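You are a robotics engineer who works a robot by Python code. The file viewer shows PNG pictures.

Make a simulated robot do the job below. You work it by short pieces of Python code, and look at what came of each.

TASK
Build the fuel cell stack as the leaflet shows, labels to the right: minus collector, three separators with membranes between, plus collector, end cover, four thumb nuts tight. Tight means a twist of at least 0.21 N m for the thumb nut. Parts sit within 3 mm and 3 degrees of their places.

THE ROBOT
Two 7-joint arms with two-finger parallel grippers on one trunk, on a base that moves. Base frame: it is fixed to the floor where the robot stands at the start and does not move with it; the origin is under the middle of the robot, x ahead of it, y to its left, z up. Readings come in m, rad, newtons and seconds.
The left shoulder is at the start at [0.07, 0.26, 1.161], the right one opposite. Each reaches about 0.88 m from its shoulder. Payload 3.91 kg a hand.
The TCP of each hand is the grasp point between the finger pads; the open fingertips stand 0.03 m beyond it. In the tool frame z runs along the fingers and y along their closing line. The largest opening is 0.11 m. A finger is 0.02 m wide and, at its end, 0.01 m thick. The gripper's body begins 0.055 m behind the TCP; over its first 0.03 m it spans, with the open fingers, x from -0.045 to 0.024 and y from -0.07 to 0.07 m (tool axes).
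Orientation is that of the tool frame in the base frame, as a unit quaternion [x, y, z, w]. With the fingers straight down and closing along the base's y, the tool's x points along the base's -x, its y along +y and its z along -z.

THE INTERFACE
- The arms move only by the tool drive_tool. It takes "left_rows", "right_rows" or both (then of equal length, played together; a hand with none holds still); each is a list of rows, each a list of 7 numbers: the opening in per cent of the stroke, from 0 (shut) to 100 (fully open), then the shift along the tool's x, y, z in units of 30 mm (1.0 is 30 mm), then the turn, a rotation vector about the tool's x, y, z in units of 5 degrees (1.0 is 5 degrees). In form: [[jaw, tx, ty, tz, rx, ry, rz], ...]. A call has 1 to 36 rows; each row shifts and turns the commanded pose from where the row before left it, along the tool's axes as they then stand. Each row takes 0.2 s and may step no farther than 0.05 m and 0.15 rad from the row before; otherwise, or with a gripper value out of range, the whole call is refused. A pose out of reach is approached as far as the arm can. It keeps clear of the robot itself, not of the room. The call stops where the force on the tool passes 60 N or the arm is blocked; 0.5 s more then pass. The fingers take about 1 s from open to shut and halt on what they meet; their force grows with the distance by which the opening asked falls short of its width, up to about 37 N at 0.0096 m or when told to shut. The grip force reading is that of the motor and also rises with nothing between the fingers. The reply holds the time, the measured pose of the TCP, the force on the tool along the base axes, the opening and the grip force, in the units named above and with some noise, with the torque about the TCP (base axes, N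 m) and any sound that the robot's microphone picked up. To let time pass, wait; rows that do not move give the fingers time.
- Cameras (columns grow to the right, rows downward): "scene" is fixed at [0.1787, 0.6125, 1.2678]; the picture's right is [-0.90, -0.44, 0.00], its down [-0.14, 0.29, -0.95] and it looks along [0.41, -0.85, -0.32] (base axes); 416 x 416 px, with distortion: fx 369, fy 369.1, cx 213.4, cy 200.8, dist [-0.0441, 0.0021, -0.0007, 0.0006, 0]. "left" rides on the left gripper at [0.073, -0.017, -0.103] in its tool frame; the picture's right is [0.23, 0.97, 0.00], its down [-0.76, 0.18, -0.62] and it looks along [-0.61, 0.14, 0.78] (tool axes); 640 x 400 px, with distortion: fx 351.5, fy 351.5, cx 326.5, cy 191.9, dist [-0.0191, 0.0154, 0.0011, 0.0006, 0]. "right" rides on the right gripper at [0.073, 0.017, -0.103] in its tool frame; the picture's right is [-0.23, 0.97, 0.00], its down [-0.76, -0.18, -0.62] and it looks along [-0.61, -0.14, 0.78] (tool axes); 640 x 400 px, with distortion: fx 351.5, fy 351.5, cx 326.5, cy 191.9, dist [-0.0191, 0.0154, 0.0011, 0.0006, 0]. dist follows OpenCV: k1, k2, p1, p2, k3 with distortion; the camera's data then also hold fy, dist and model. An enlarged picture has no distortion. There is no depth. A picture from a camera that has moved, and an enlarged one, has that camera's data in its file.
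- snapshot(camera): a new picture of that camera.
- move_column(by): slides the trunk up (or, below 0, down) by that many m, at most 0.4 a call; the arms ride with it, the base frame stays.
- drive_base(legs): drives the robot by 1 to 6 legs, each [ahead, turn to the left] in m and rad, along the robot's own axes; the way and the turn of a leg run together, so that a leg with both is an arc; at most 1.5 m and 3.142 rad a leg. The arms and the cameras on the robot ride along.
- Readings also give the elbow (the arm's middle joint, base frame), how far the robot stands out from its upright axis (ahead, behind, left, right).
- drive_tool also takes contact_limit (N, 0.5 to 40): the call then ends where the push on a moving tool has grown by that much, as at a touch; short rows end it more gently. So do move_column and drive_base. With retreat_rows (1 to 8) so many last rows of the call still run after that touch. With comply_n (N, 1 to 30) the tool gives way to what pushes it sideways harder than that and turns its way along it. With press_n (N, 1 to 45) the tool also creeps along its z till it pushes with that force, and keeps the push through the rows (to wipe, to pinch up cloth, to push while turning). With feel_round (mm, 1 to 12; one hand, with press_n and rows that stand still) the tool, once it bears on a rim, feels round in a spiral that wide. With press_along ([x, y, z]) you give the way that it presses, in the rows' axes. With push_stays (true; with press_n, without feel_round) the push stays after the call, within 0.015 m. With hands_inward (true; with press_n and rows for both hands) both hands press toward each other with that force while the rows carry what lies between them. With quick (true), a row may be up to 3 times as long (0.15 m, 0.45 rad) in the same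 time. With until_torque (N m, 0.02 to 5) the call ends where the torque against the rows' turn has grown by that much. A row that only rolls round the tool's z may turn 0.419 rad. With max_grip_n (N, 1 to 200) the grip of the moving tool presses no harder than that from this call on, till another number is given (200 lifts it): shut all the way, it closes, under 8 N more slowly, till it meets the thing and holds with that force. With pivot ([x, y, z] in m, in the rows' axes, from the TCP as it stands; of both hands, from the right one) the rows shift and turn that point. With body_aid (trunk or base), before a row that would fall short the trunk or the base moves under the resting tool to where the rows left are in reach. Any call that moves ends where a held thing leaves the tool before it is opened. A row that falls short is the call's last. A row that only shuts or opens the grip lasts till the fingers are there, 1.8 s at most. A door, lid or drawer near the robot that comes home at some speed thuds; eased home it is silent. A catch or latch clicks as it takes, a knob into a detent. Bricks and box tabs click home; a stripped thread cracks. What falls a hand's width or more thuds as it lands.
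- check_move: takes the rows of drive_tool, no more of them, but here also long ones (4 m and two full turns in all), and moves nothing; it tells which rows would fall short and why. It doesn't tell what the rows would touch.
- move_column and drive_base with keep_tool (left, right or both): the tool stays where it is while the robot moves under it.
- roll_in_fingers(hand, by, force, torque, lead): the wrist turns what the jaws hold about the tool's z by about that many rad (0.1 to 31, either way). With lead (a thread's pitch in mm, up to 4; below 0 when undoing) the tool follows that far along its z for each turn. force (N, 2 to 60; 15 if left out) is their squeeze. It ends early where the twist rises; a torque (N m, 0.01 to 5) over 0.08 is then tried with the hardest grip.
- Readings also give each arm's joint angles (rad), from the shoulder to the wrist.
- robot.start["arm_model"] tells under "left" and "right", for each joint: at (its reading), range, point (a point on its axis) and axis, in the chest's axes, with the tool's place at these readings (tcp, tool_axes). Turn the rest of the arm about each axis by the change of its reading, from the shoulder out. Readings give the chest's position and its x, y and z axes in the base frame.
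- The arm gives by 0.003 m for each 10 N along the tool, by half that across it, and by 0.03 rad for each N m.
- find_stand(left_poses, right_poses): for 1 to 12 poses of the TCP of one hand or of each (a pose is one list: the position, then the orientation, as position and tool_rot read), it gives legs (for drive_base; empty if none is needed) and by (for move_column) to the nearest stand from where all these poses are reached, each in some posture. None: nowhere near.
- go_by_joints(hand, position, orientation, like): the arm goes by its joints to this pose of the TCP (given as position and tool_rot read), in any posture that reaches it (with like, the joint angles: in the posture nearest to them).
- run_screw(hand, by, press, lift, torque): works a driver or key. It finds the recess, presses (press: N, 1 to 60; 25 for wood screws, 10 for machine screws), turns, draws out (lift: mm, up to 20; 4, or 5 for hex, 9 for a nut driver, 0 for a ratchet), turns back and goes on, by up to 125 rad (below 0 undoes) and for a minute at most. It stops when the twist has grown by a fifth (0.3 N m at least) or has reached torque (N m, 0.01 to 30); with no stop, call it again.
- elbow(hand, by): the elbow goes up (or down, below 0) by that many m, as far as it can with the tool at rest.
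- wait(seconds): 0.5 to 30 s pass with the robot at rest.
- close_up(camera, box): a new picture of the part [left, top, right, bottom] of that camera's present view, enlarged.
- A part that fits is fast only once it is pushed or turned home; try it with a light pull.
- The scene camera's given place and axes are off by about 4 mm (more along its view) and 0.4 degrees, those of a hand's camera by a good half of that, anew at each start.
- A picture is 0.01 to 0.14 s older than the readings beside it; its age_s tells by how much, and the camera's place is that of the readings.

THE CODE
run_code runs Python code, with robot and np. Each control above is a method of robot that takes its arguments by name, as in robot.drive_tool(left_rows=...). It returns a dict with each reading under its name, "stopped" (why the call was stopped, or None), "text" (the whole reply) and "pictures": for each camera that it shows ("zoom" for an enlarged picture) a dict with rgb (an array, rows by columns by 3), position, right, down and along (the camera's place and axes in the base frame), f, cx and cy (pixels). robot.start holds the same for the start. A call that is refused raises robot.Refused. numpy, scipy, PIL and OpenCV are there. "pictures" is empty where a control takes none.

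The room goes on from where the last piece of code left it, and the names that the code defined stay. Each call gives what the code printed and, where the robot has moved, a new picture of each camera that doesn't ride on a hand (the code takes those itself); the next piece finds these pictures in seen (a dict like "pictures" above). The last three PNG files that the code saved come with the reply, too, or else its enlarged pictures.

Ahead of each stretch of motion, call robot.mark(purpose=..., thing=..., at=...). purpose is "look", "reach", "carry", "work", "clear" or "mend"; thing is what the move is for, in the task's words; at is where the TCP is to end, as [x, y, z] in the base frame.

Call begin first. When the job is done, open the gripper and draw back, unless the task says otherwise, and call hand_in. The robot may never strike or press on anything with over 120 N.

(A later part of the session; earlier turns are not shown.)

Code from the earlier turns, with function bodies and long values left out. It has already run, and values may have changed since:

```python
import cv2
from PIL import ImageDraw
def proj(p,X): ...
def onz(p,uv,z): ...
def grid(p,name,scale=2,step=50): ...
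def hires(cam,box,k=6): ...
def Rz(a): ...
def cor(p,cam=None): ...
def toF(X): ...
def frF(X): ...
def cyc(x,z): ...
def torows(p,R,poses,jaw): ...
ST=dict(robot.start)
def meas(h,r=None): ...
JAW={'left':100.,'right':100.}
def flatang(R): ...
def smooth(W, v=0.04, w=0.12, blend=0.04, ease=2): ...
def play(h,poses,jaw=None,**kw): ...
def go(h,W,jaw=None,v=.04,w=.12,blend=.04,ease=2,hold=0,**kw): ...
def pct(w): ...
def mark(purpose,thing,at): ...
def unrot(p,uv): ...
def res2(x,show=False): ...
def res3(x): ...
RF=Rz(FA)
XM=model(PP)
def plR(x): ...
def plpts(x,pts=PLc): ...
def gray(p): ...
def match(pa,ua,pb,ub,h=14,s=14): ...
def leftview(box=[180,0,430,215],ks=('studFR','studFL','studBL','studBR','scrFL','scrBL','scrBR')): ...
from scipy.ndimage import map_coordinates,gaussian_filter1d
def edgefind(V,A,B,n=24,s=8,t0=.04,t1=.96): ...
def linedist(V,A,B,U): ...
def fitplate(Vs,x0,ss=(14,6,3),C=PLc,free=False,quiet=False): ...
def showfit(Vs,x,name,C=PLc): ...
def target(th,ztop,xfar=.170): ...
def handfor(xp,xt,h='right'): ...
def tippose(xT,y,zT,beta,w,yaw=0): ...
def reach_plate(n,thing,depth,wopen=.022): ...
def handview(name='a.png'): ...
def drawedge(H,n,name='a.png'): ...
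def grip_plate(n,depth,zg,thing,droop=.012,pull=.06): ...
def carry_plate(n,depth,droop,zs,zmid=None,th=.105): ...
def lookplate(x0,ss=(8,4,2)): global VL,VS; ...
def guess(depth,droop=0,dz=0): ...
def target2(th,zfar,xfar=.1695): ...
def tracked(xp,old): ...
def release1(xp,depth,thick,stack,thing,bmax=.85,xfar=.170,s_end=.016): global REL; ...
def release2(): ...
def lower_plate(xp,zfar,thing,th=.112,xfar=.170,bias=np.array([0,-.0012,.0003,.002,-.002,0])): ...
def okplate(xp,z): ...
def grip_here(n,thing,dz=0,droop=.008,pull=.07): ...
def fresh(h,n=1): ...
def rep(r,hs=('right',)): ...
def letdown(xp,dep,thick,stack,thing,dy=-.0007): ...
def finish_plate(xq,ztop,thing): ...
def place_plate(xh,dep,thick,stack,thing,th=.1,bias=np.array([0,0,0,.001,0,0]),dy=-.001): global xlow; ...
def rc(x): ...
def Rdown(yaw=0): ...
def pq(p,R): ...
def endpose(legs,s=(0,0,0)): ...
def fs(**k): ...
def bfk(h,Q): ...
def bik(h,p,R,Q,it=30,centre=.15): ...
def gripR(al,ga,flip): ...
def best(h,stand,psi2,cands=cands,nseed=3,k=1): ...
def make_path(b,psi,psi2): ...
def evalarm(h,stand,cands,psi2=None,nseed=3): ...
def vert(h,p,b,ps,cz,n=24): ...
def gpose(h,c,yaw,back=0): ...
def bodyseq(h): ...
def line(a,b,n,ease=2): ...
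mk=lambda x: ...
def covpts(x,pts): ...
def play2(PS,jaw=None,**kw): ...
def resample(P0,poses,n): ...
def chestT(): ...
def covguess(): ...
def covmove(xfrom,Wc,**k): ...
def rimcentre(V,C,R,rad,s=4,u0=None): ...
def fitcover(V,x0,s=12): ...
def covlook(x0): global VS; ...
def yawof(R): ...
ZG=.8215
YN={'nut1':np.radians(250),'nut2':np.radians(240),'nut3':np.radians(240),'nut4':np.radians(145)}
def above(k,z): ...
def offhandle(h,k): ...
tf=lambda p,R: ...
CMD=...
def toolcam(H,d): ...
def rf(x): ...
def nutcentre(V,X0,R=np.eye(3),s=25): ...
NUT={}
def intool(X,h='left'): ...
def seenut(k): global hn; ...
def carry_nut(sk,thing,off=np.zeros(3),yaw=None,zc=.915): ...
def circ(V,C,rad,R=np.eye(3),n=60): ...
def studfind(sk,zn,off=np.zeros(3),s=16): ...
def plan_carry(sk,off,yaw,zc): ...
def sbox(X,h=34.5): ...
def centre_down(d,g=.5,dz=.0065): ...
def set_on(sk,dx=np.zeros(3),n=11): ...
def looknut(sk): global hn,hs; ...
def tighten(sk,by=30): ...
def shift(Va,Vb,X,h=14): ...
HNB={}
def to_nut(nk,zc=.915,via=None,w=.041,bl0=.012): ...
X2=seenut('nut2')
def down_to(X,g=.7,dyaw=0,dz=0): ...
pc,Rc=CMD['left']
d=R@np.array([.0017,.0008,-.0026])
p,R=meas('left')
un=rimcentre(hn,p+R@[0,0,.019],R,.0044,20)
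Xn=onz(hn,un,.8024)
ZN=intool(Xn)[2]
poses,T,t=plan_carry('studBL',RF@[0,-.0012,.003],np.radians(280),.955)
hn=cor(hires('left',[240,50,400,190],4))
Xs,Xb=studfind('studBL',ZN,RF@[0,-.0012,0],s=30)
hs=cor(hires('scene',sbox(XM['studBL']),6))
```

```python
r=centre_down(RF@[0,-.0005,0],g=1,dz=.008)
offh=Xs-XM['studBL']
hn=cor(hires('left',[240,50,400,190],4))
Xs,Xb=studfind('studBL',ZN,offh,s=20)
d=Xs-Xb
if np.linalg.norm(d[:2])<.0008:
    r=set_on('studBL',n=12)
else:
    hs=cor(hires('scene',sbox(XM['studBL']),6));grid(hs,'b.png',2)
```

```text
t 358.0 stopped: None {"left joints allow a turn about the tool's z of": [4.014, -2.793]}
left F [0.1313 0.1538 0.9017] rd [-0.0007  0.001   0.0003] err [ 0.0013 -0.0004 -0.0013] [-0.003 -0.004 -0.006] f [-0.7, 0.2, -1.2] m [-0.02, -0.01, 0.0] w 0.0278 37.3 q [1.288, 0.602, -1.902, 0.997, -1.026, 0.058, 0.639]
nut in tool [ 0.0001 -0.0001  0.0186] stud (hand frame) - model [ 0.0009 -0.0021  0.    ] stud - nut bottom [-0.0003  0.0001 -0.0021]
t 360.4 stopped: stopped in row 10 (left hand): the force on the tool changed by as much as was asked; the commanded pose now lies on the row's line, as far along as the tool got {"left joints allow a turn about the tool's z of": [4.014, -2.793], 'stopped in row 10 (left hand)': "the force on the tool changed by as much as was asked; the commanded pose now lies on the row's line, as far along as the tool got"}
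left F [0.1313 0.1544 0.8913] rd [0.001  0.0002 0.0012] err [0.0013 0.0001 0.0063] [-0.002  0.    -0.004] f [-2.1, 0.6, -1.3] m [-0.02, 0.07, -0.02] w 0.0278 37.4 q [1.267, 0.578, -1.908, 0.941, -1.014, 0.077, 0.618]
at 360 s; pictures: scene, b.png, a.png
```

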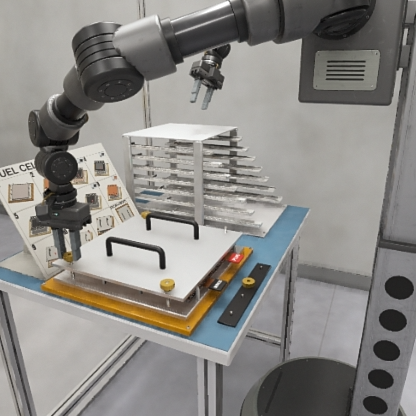

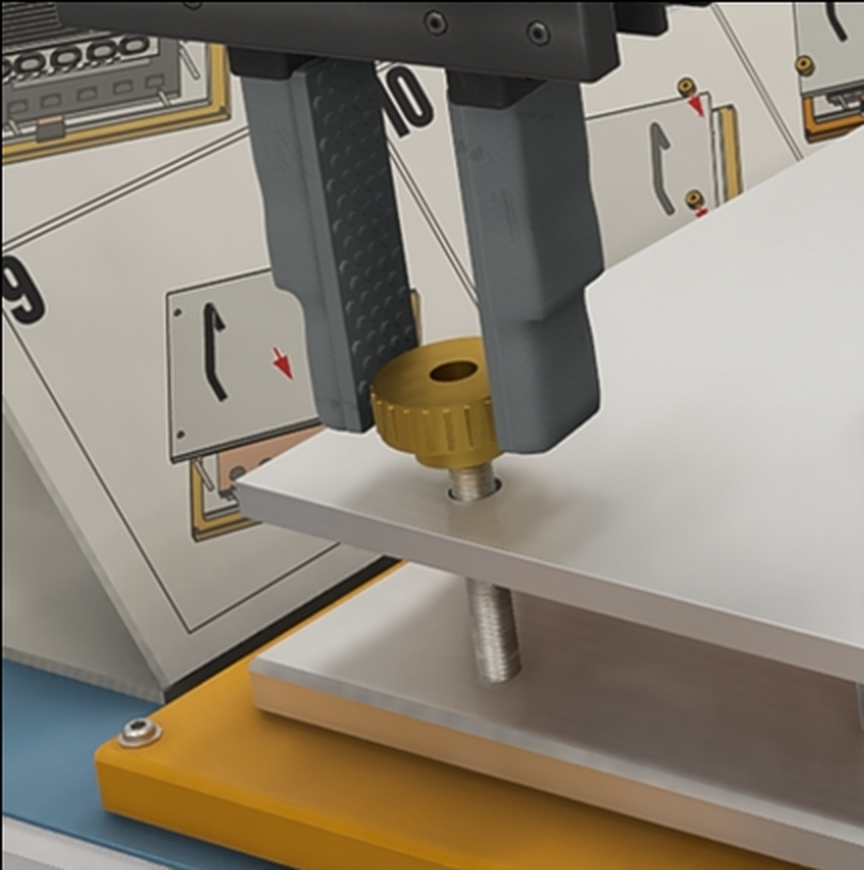

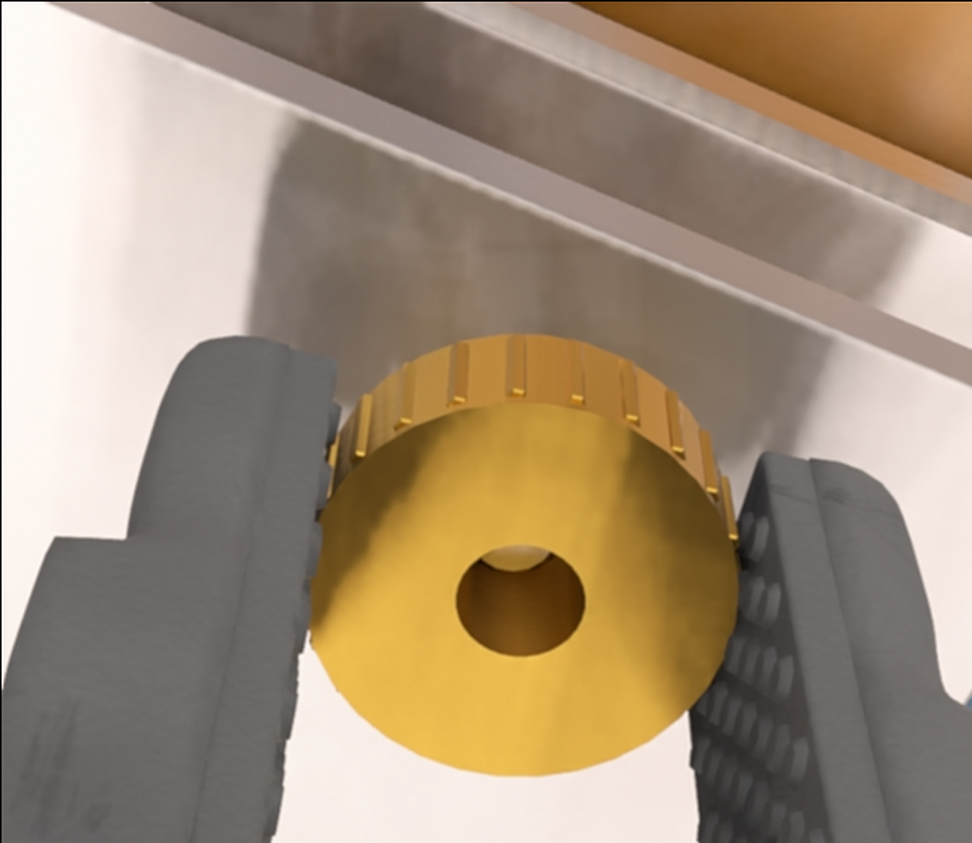

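```python
CMD['left']=meas('left');p,R=CMD['left'];dx=RF@[-.0005,0,0]
r=play('left',[(p+dx+[0,0,-.001],R),(p+dx+[0,0,-.002],R)]+[(p+dx+[0,0,-.002],R)]*3,0,press_n=4)
CMD['left']=meas('left');looknut('studBL')
```

```text
t 361.6 stopped: None {'left_mean force': [-4.18, 0.76, 1.28], 'right_mean force': [-0.17, -0.32, 0.06], "left joints allow a turn about the tool's z of": [4.014, -6.283]}
left F [0.1296 0.155  0.8866] rd [ 0.0017 -0.0009  0.0023] err [-0.0013  0.0006 -0.0027] [0.002 0.002 0.002] f [-3.5, 0.8, 5.3] m [0.0, 0.14, -0.03] w 0.0278 36.4 q [1.258, 0.569, -1.909, 0.922, -1.009, 0.082, 0.611]
at 362 s; pictures: scene, b.png, a.png
```

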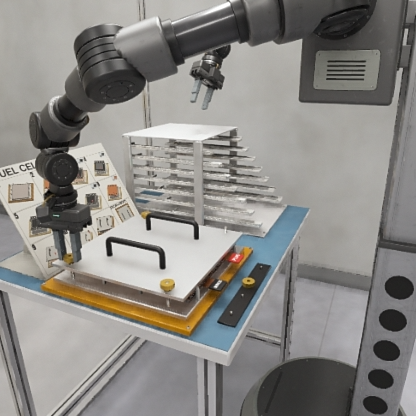

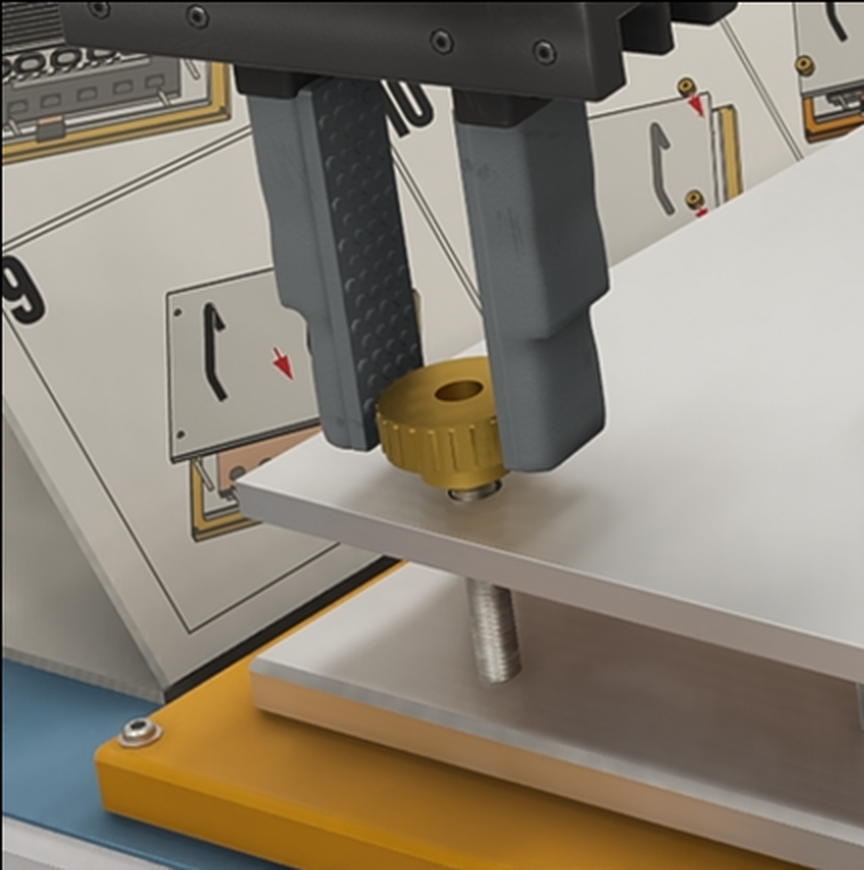

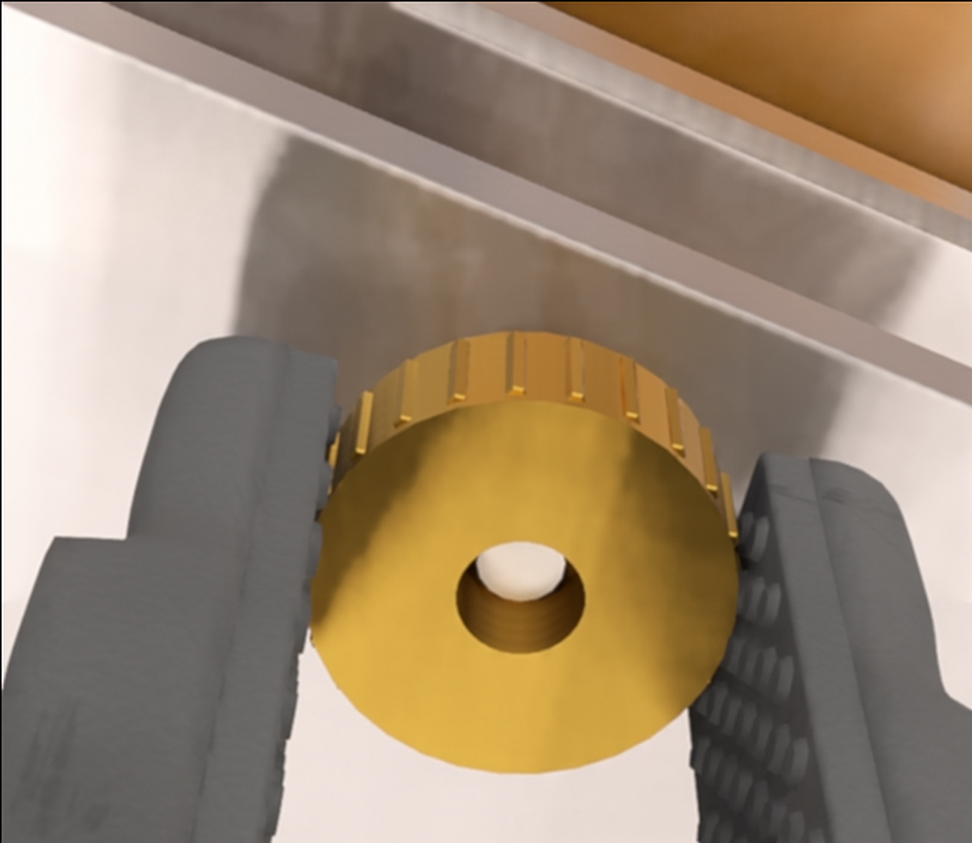

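```python
def tighten(sk,by=30,torque=.3):
    p,R=meas('left');mark('work','thumb nut',[p[0],p[1],.8825])
    r=robot.roll_in_fingers(hand='left',by=by,force=15,torque=torque,lead=1.25)
    print('\n'.join(r['text'].split('\n')[-4:]));rep(r,('left',));CMD['left']=meas('left');looknut(sk);print('yaw',np.degrees(yawof(meas('left')[1])),'elbow',ST['left_elbow']);return r
HNB['BL0']=cor(hires('left',[273,117,379,183],6))
r=tighten('studBL',torque=.08)
HNB['BL1']=cor(hires('left',[273,117,379,183],6));grid(HNB['BL1'],'c.png',2);HSB1=hs;HN1=hn
```

```text
chest axes: [[0.9998, 0.0175, -0.0002], [-0.0175, 0.9998, 0.0], [0.0002, 0.0, 1.0]]
fingers rolled: 23.527
strokes: 10
stopped: the twist at the wrist rose to the torque asked for
t 421.0 stopped: the twist at the wrist rose to the torque asked for {'left_mean force': [-0.34, -0.12, 0.01], 'right_mean force': [0.29, 0.06, 0.08], 'fingers rolled': 23.527, 'strokes': 10}
left F [0.1302 0.1538 0.8812] rd [0.0001 0.0008 0.0007] err [ 0.0006 -0.0012 -0.0053] [ 0.004 -0.007 -0.578] f [0.5, -0.2, -0.2] m [-0.01, 0.0, -0.02] w 0.0438 0.1 q [1.052, 0.571, -1.318, 0.794, -1.223, -0.274, -0.271]
yaw [-113.2786    0.265     0.2609] elbow [0.5955, 0.1096, 1.2321]
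at 421 s; pictures: scene, b.png, a.png, c.png
```

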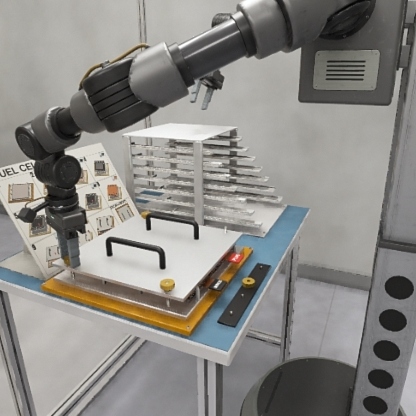

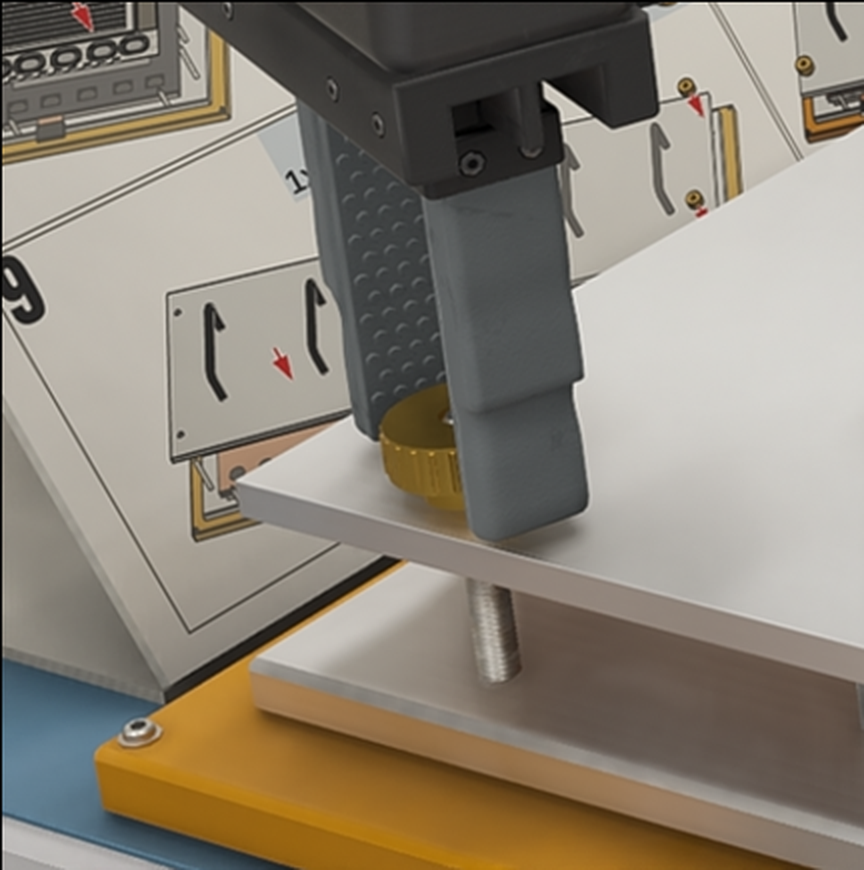

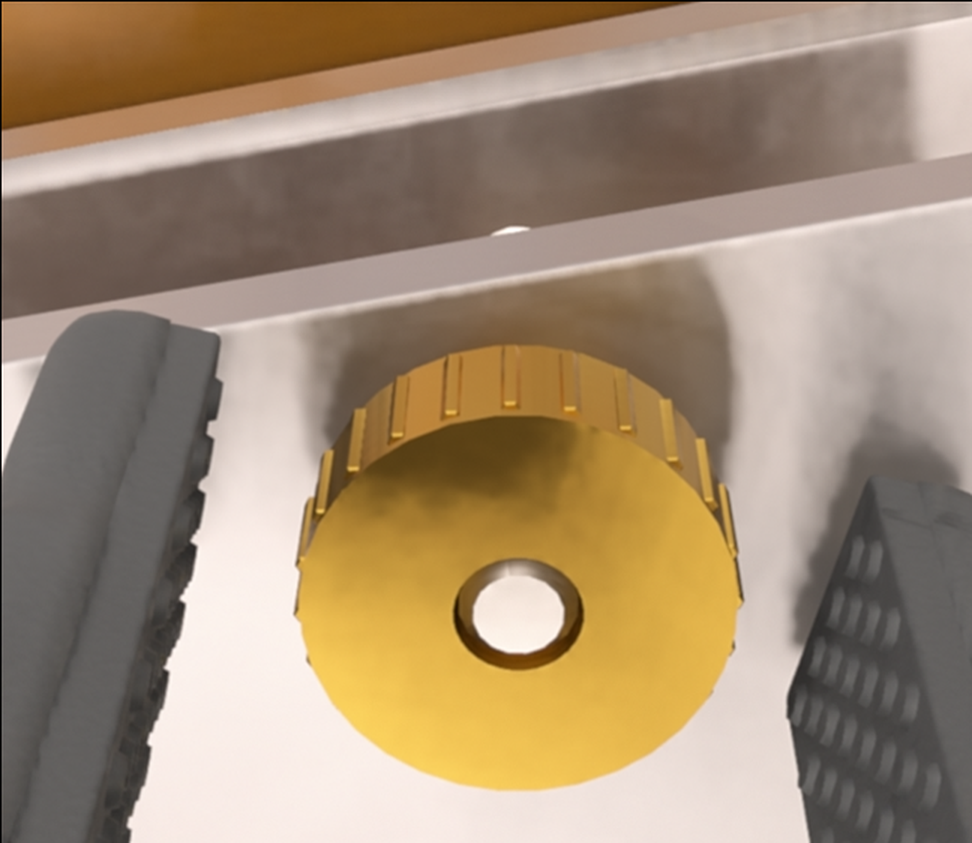

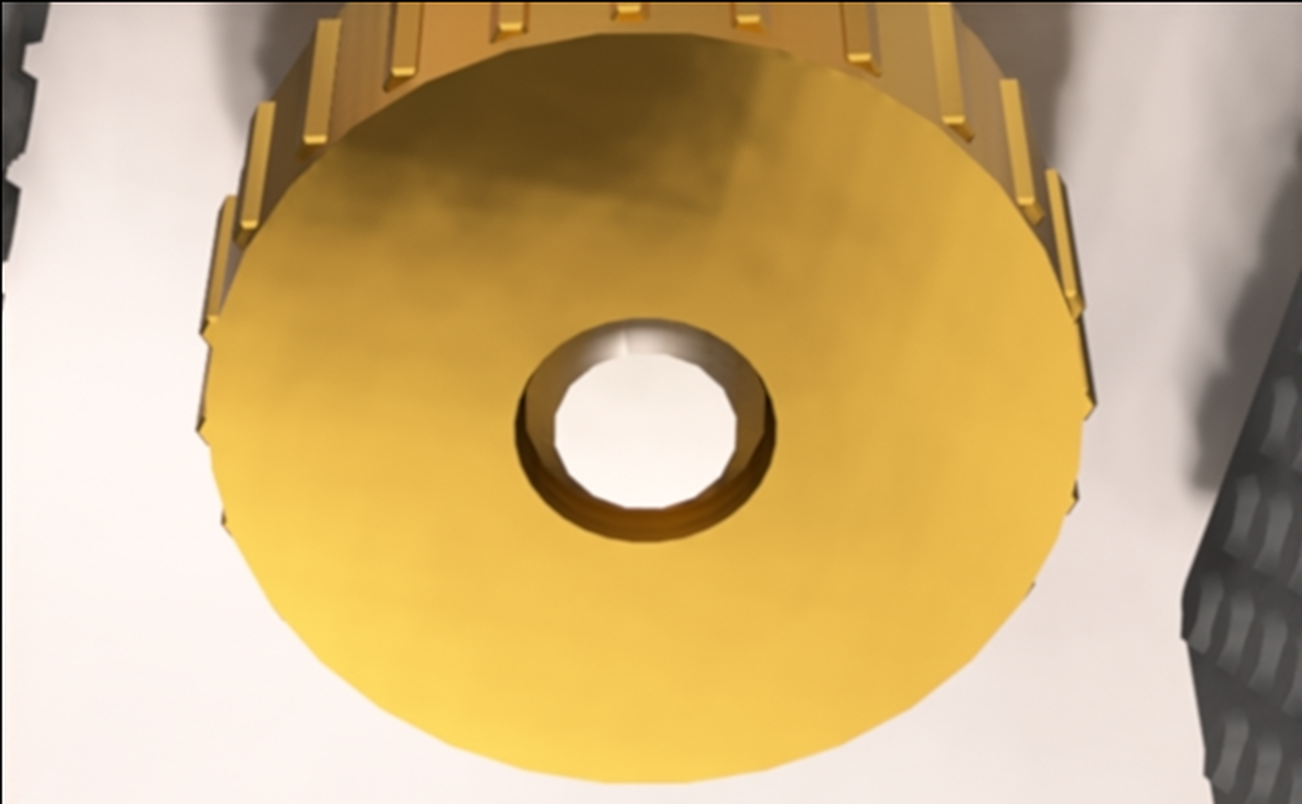

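```python
CMD['left']=meas('left');p,R=CMD['left']
r=robot.drive_tool(left_rows=[[0,0,0,0,0,0,0]],max_grip_n=200);JAW['left']=0
y0=yawof(meas('left',r)[1])[0];print(r['left_width'],r['left_grasp_force'],r['left_moment'],r['left_contact_force'])
LOG=[];tot=0
for i in range(12):
    a=.12 if (not LOG or LOG[-1][2]<.2) else .06
    r=robot.drive_tool(left_rows=[[0,0,0,a/2/6.283*.00125/.03,0,0,np.degrees(a/2)/5]]*2,until_torque=.25);tot+=a
    LOG.append((tot,y0-yawof(meas('left',r)[1])[0],r['left_moment'][2]));print(np.round(LOG[-1],3),r['left_moment'],r['left_contact_force'],r['time'],r['stopped'],r.get('sound'))
    if abs(r['left_moment'][2])>=.36 or r['stopped']:break
rep(r,('left',));looknut('studBL')
```

```text
0.0273 37.0 [0.02, 0.05, -0.05] [0.5, 0.3, 0.4]
[0.12  0.116 0.21 ] [-0.05, 0.0, 0.21] [-0.8, 0.3, 1.2] 422.6 None None
[0.18  0.174 0.22 ] [-0.1, -0.12, 0.22] [-1.4, -0.3, -0.2] 423.2 None None
[0.24  0.226 0.27 ] [0.03, 0.07, 0.27] [-1.9, 1.6, 1.0] 423.9 None None
[0.3   0.278 0.34 ] [-0.02, 0.05, 0.34] [-2.5, 0.6, 0.4] 424.5 None None
[0.36  0.342 0.37 ] [0.01, 0.03, 0.37] [-3.0, 1.2, 1.2] 425.1 None None
t 425.1 stopped: None {"left joints allow a turn about the tool's z of": [2.967, -6.283]}
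left F [0.1293 0.1542 0.8811] rd [ 0.0016 -0.0002  0.0011] err [-0.0009  0.0003 -0.0002] [ 0.003  0.007 -0.342] f [-3.0, 1.2, 1.2] m [0.01, 0.03, 0.37] w 0.0271 36.9 q [1.08, 0.569, -1.405, 0.805, -1.206, -0.22, -0.571]
at 425 s; pictures: scene, b.png, a.png
```

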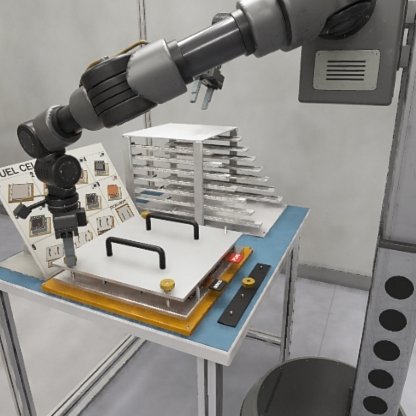

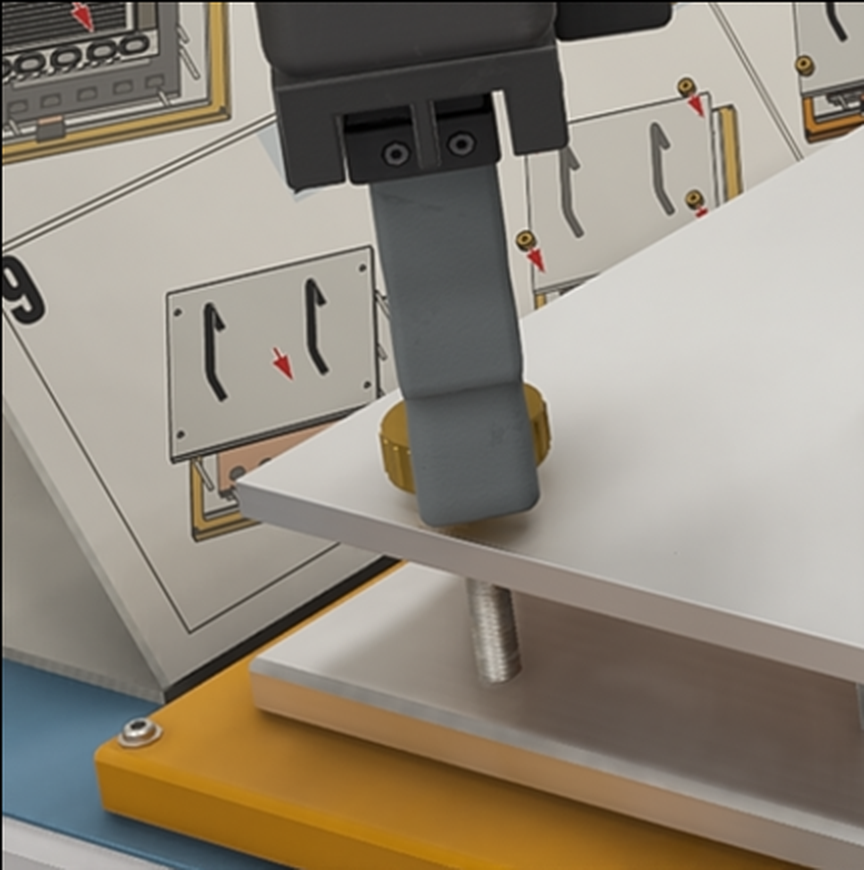

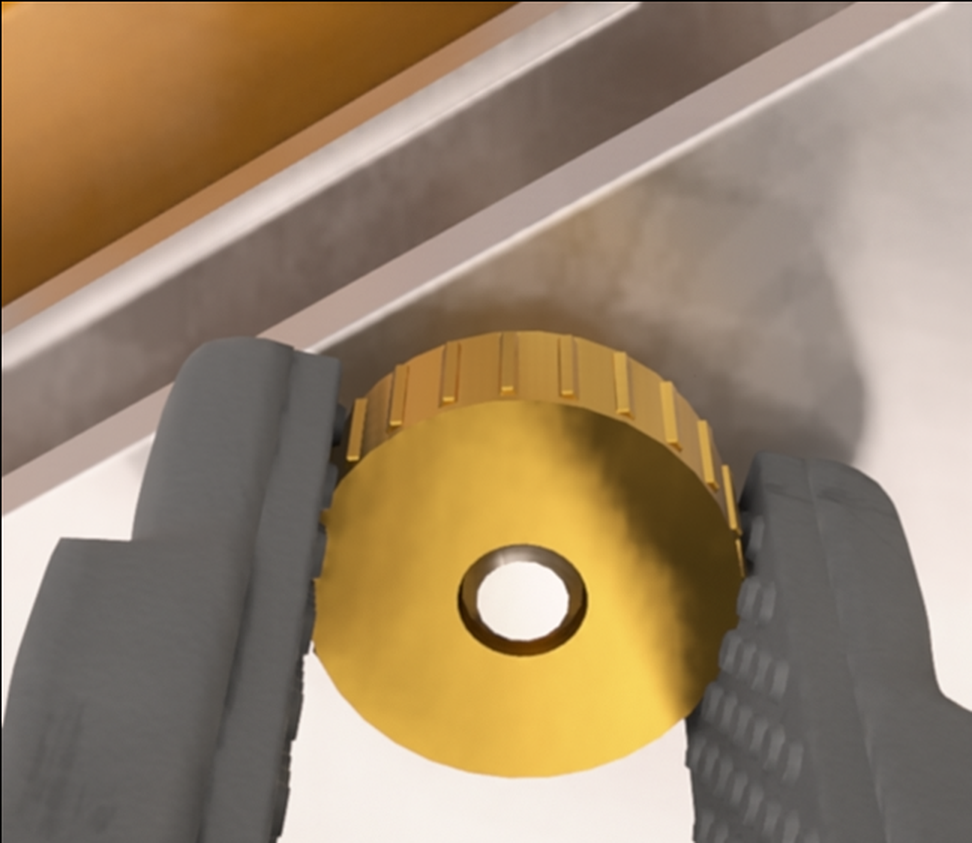

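```python
p,R=meas('left');mark('clear','thumb nut',[p[0],p[1],.912])
r=robot.drive_tool(left_rows=[[pct(.042),0,0,0,0,0,0]]);JAW['left']=pct(.042);rep(r,('left',))
CMD['left']=meas('left');p,R=CMD['left'];yw=yawof(R)[0];Rn=Rdown(yw);R2=Rdown(np.radians(240))
T=frF([-.1298,.1545,.884])
W=[(np.array([p[0],p[1],.915]),Rn),(np.array([T[0],T[1],.915]),R2),(np.array([T[0],T[1],.903]),R2)]
poses=smooth([CMD['left']]+W,v=.03,blend=[.012,.012]);t=robot.check_move(left_rows=torows(*CMD['left'],poses,JAW['left']))['text'];print(len(poses),t)
for q in poses: print(toF(q[0]),round(np.degrees(yawof(q[1])[0])))
assert t.startswith('every')
mark('reach','thumb nut',T)
r=play('left',poses+[poses[-1]])
def seeon(sk):
    global hn
    hn=cor(hires('left',[240,50,400,190],4));X0=XM[sk]+RF@[0,-.0015,0];u=proj(hn,X0)[0]
    rgb=hn['rgb'].astype(float);sat=(rgb[...,0]-rgb[...,2])/(rgb[...,0]+1);E=circ(hn,X0,.0029,n=24)-u;E2=E*1.75
    f=lambda Q:map_coordinates(sat,[Q[:,1],Q[:,0]],order=1)
    D=[np.array([a,b]) for a in np.arange(-40,40.1,1) for b in np.arange(-40,40.1,1)]
    d=D[int(np.argmax([f(E2+u+d).sum()+f(E*1.1+u+d).sum()-2*f(E*.9+u+d).sum() for d in D]))];X=onz(hn,u+d,.8645)
    im=grid(hn,'a.png',1.5);dr=ImageDraw.Draw(im);v=(u+d+.5)*1.5;dr.ellipse([v[0]-2,v[1]-2,v[0]+2,v[1]+2],fill=(255,0,0));im.save('a.png');print(toF(X),'in tool',intool(X));return X
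XF=seeon('studFL')
```

```text
t 425.8 stopped: None {'left_mean force': [-0.82, 0.44, 0.42], 'right_mean force': [-0.14, 0.05, -0.21], "left joints allow a turn about the tool's z of": [2.967, -6.283]}
left F [0.1304 0.1518 0.8802] rd [-0.0001  0.0006  0.002 ] err [ 0.0003 -0.002  -0.001 ] [-0.004  0.003 -0.362] f [-1.1, 0.1, 0.4] m [-0.04, 0.03, 0.0] w 0.0425 0.1 q [1.08, 0.572, -1.407, 0.81, -1.201, -0.211, -0.588]
13 every row is in reach
[0.1304 0.1518 0.8895] -134
[0.1298 0.1518 0.9076] -134
[0.1094 0.152  0.915 ] -133
[0.0815 0.1523 0.915 ] -131
[0.0535 0.1526 0.915 ] -130
[0.0256 0.1529 0.915 ] -128
[-0.0023  0.1532  0.915 ] -127
[-0.0302  0.1535  0.915 ] -125
[-0.0581  0.1538  0.915 ] -124
[-0.086  0.154  0.915] -122
[-0.1139  0.1543  0.915 ] -121
[-0.1293  0.1545  0.9118] -120
[-0.1298  0.1545  0.903 ] -120
t 428.7 stopped: None {"left joints allow a turn about the tool's z of": [3.316, -2.618]}
left F [-0.1303  0.1541  0.9032] rd [0.0012 0.001  0.0009] err [-0.0005 -0.0004  0.0002] [ 0.008 -0.004  0.002] f [-0.6, -0.6, 0.4] m [-0.01, -0.01, -0.02] w 0.0425 0.1 q [0.806, 1.119, -1.461, 2.032, -1.155, -0.545, 0.276]
[-0.1296  0.1549  0.8645] in tool [0.0007 0.0002 0.0387]
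at 429 s; pictures: scene, a.png
```

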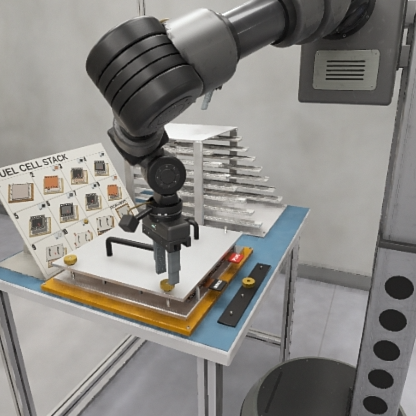

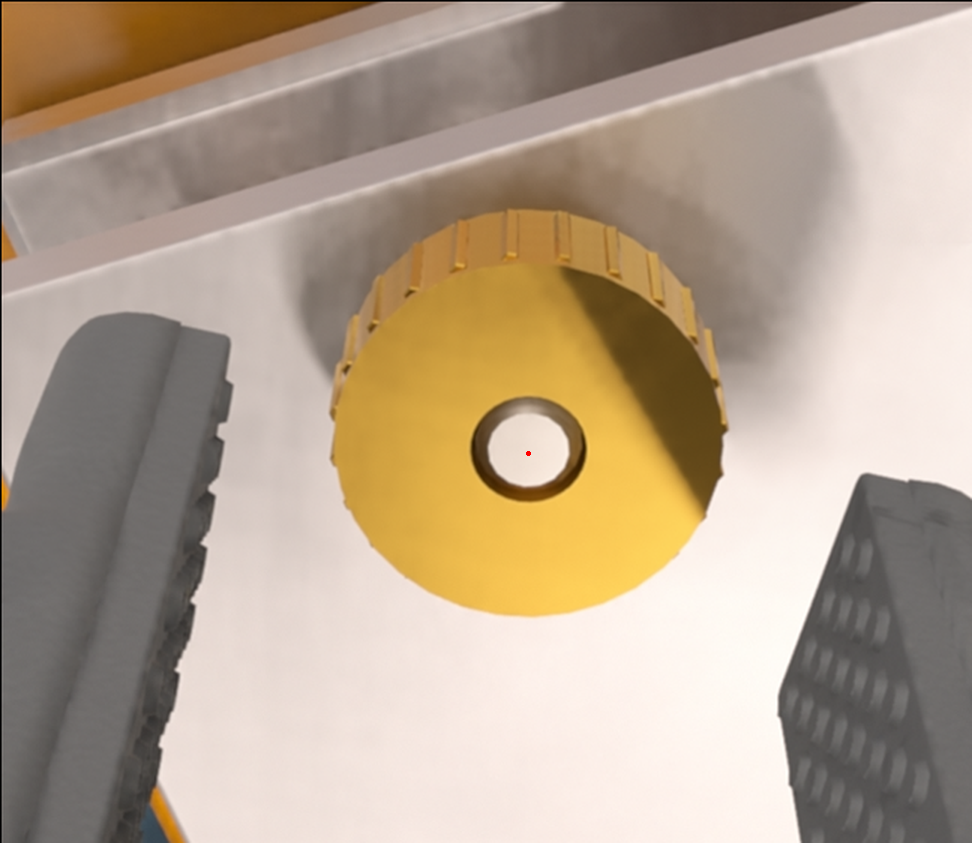

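```python
p,R=meas('left');pc,Rc=CMD['left'];T=pc+np.array([0,0,.8835-p[2]])+R@[.0005,0,0]
r=play('left',[(pc+(T-pc)*b,Rc) for b in (.3,.75,1,1,1)],[JAW['left']]*4+[0])
looknut('studFL');hA=hn;hsA=hs
mark('work','thumb nut',T)
def snug(first=.06,lim=.35,n=10):
    y0=yawof(meas('left')[1])[0];LOG=[];tot=0
    for i in range(n):
        a=first if not LOG else float(np.clip((.38-LOG[-1][2])/.9,.04,.2)) if i>1 else .05
        r=robot.drive_tool(left_rows=[[0,0,0,a/2/6.283*.00125/.03,0,0,np.degrees(a/2)/5]]*2);tot+=a
        LOG.append((tot,y0-yawof(meas('left',r)[1])[0],r['left_moment'][2]));print(np.round(LOG[-1],3),r['left_moment'],r['left_contact_force'],r['time'],r['stopped'],[l for l in r['text'].split('\n') if 'sound' in l or 'hear' in l])
        if abs(r['left_moment'][2])>=lim or r['stopped']:break
    rep(r,('left',));return LOG
LOG=snug(first=.055)
looknut('studFL');grid(hA,'c.png',1.5)
```

```text
t 430.6 stopped: None {'left_mean force': [0.62, 0.0, 0.24], 'right_mean force': [0.07, -0.14, 0.03], "left joints allow a turn about the tool's z of": [3.142, -2.793]}
left F [-0.1296  0.1553  0.8834] rd [ 0.0001 -0.0001  0.002 ] err [-0.0001  0.0003  0.0001] [ 0.008 -0.004  0.002] f [2.6, 1.5, 0.1] m [-0.06, -0.18, -0.1] w 0.0278 37.4 q [0.766, 1.1, -1.466, 1.972, -1.094, -0.559, 0.213]
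[0.055 0.052 0.15 ] [0.03, 0.02, 0.15] [2.5, -0.2, -0.5] 431.5 None []
[0.105 0.099 0.1  ] [-0.02, -0.03, 0.1] [1.5, -1.6, 2.4] 432.1 None []
[0.305 0.29  0.48 ] [0.07, 0.05, 0.48] [2.5, 0.0, 1.2] 432.8 None []
t 432.8 stopped: None {"left joints allow a turn about the tool's z of": [2.967, -3.142]}
left F [-0.1291  0.1546  0.8841] rd [-0.0001  0.001   0.0013] err [ 0.0005 -0.0003  0.0008] [ 0.007 -0.007 -0.288] f [2.5, 0.0, 1.2] m [0.07, 0.05, 0.48] w 0.0273 36.8 q [0.803, 1.105, -1.517, 1.974, -1.065, -0.552, -0.079]
at 433 s; pictures: scene, b.png, a.png, c.png
```

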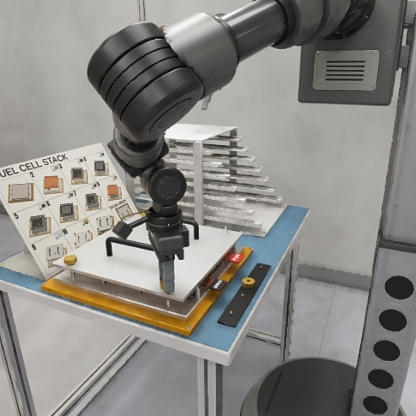

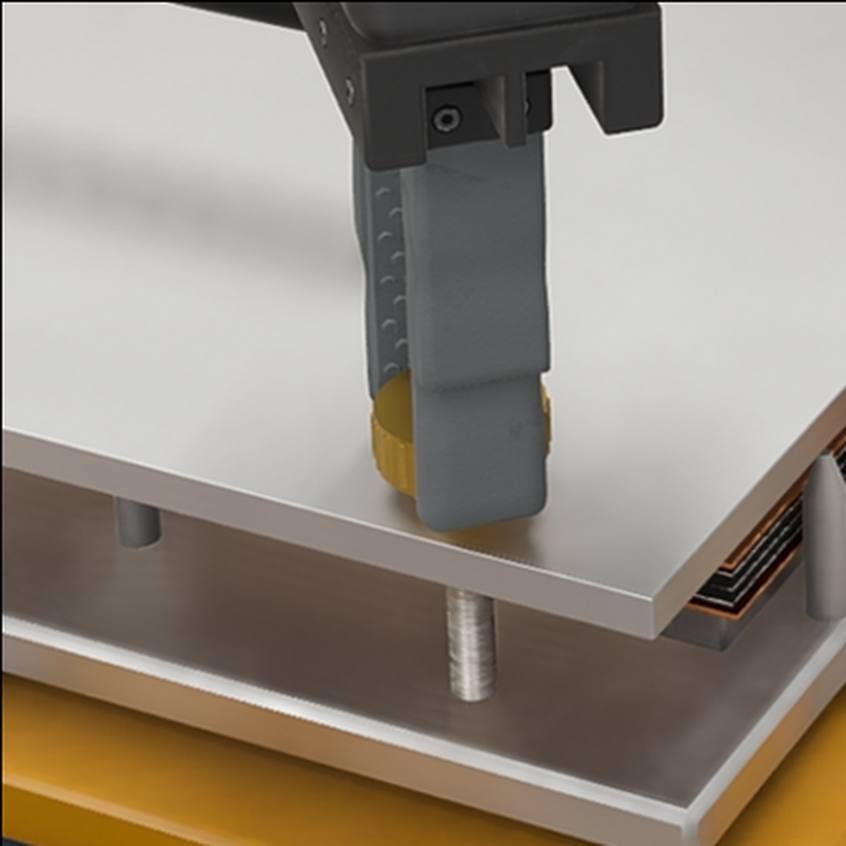

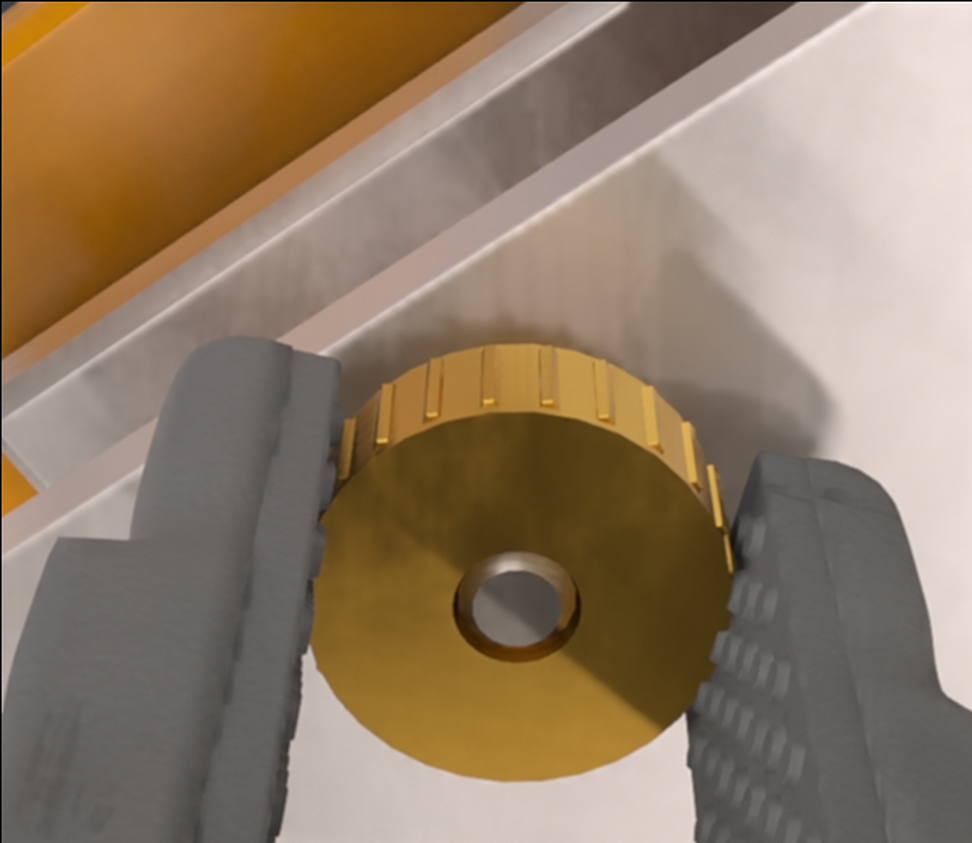

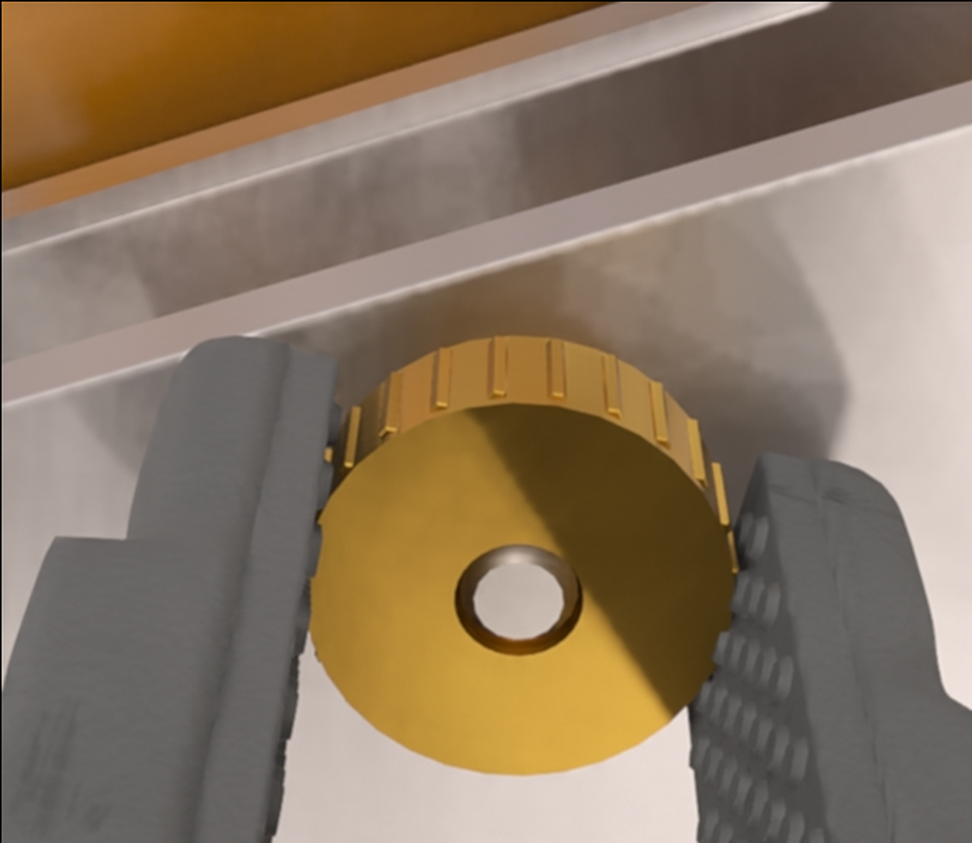

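```python
hB=hn
def phase(V,zc=.8646):
    # outline of the nut's top face in world angles
    rgb=V['rgb'].astype(float);sat=cv2.GaussianBlur((rgb[...,0]-rgb[...,2]),(0,0),.8);bl=cv2.GaussianBlur(rgb[...,2],(0,0),.8)
    u=rimcentre(V,onz(V,np.array([346.,402.]),zc),np.eye(3),.0044,14);C=onz(V,u,zc)
    a0=np.arctan2(*(C-V['position'])[1::-1]);A=a0+np.linspace(-1.15,1.15,240);rr=np.linspace(.0135,.016,101);out=[]
    for a in A:
        Q=proj(V,C+np.c_[rr*np.cos(a),rr*np.sin(a),0*rr]);g=np.gradient(map_coordinates(bl,[Q[:,1],Q[:,0]],order=3));g=np.clip(g-g.max()*.3,0,None);out.append((g*rr).sum()/g.sum())
    out=np.array(out);res=out-np.polyval(np.polyfit(A-a0,out,4),A-a0)
    return A,res,{n:(round(abs(c)*2e6,1),round(np.angle(c)/n,3)) for n in (24,28,30,32,36) for c in [np.mean(res*np.exp(1j*n*A))]}
for V in (hA,hB,HN1): print(phase(V)[2])
```

```text
{24: (np.float64(19.7), np.float64(-0.06)), 28: (np.float64(24.8), np.float64(0.067)), 30: (np.float64(15.2), np.float64(0.002)), 32: (np.float64(48.5), np.float64(-0.044)), 36: (np.float64(27.4), np.float64(0.033))}
{24: (np.float64(31.9), np.float64(-0.089)), 28: (np.float64(26.8), np.float64(-0.013)), 30: (np.float64(33.5), np.float64(-0.085)), 32: (np.float64(6.3), np.float64(0.0)), 36: (np.float64(16.5), np.float64(-0.067))}
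{24: (np.float64(2.4), np.float64(-0.055)), 28: (np.float64(6.2), np.float64(0.09)), 30: (np.float64(8.6), np.float64(0.059)), 32: (np.float64(26.1), np.float64(-0.038)), 36: (np.float64(4.9), np.float64(0.039))}
at 433 s; pictures: none, as the robot has not moved
```

```python
p,R=meas('left');mark('clear','thumb nut',[p[0],p[1],.912])
r=robot.drive_tool(left_rows=[[pct(.041),0,0,0,0,0,0]]);JAW['left']=pct(.041);rep(r,('left',))
NUT['nut3']=frF([-.2475,-.0143,.8024]);YN['nut3']=np.radians(235)
poses,jaw,T,t=to_nut('nut3',zc=.915,w=.041);jaw[:]=JAW['left']
for q in poses: print(toF(q[0]),round(np.degrees(yawof(q[1])[0])))
assert t.startswith('every')
mark('reach','thumb nut',[T[0],T[1],ZG])
r=play('left',poses+[poses[-1]]*2,JAW['left'])
X3=seenut('nut3')
grid(cor(hires('scene',[200,240,269,309],6)),'b.png',2)
grid(cor(hires('scene',[135,235,204,304],6)),'c.png',2)
```

```text
t 433.8 stopped: None {'left_mean force': [0.61, -0.28, 0.22], 'right_mean force': [-0.01, -0.01, 0.22], "left joints allow a turn about the tool's z of": [2.967, -3.142]}
left F [-0.1303  0.1551  0.8847] rd [0.0007 0.0002 0.0011] err [-0.0008  0.0002  0.0013] [ 0.002  0.001 -0.304] f [-0.6, 0.0, 1.0] m [0.02, -0.03, 0.01] w 0.0413 0.0 q [0.806, 1.103, -1.518, 1.97, -1.073, -0.541, -0.091]
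12 every row is in reach
[-0.1303  0.1551  0.8947] -137
[-0.132   0.1527  0.9119] -137
[-0.1474  0.1305  0.915 ] -136
[-0.1645  0.1057  0.915 ] -134
[-0.1816  0.0809  0.915 ] -132
[-0.1988  0.0562  0.915 ] -130
[-0.2159  0.0314  0.915 ] -128
[-0.2328  0.0069  0.9146] -127
[-0.2441 -0.0094  0.9043] -125
[-0.2475 -0.0143  0.8801] -125
[-0.2475 -0.0143  0.86  ] -125
[-0.2475 -0.0143  0.85  ] -125
t 436.9 stopped: None {'left_mean force': [-0.52, -0.1, -0.36], 'right_mean force': [0.11, -0.29, -0.29], "left joints allow a turn about the tool's z of": [4.014, -2.094]}
left F [-0.2471 -0.0138  0.8484] rd [ 0.0011 -0.0003  0.0002] err [ 0.0004  0.0005 -0.0016] [ 0.006 -0.006 -0.002] f [0.7, 0.0, 0.1] m [-0.01, 0.01, 0.0] w 0.0413 0.1 q [0.908, 0.562, -2.077, 2.164, -1.119, -0.946, 0.937]
nut3 [-0.2477 -0.0142  0.8024] in tool [-0.0011 -0.0003  0.046 ]
at 437 s; pictures: scene, a.png, b.png, c.png
```

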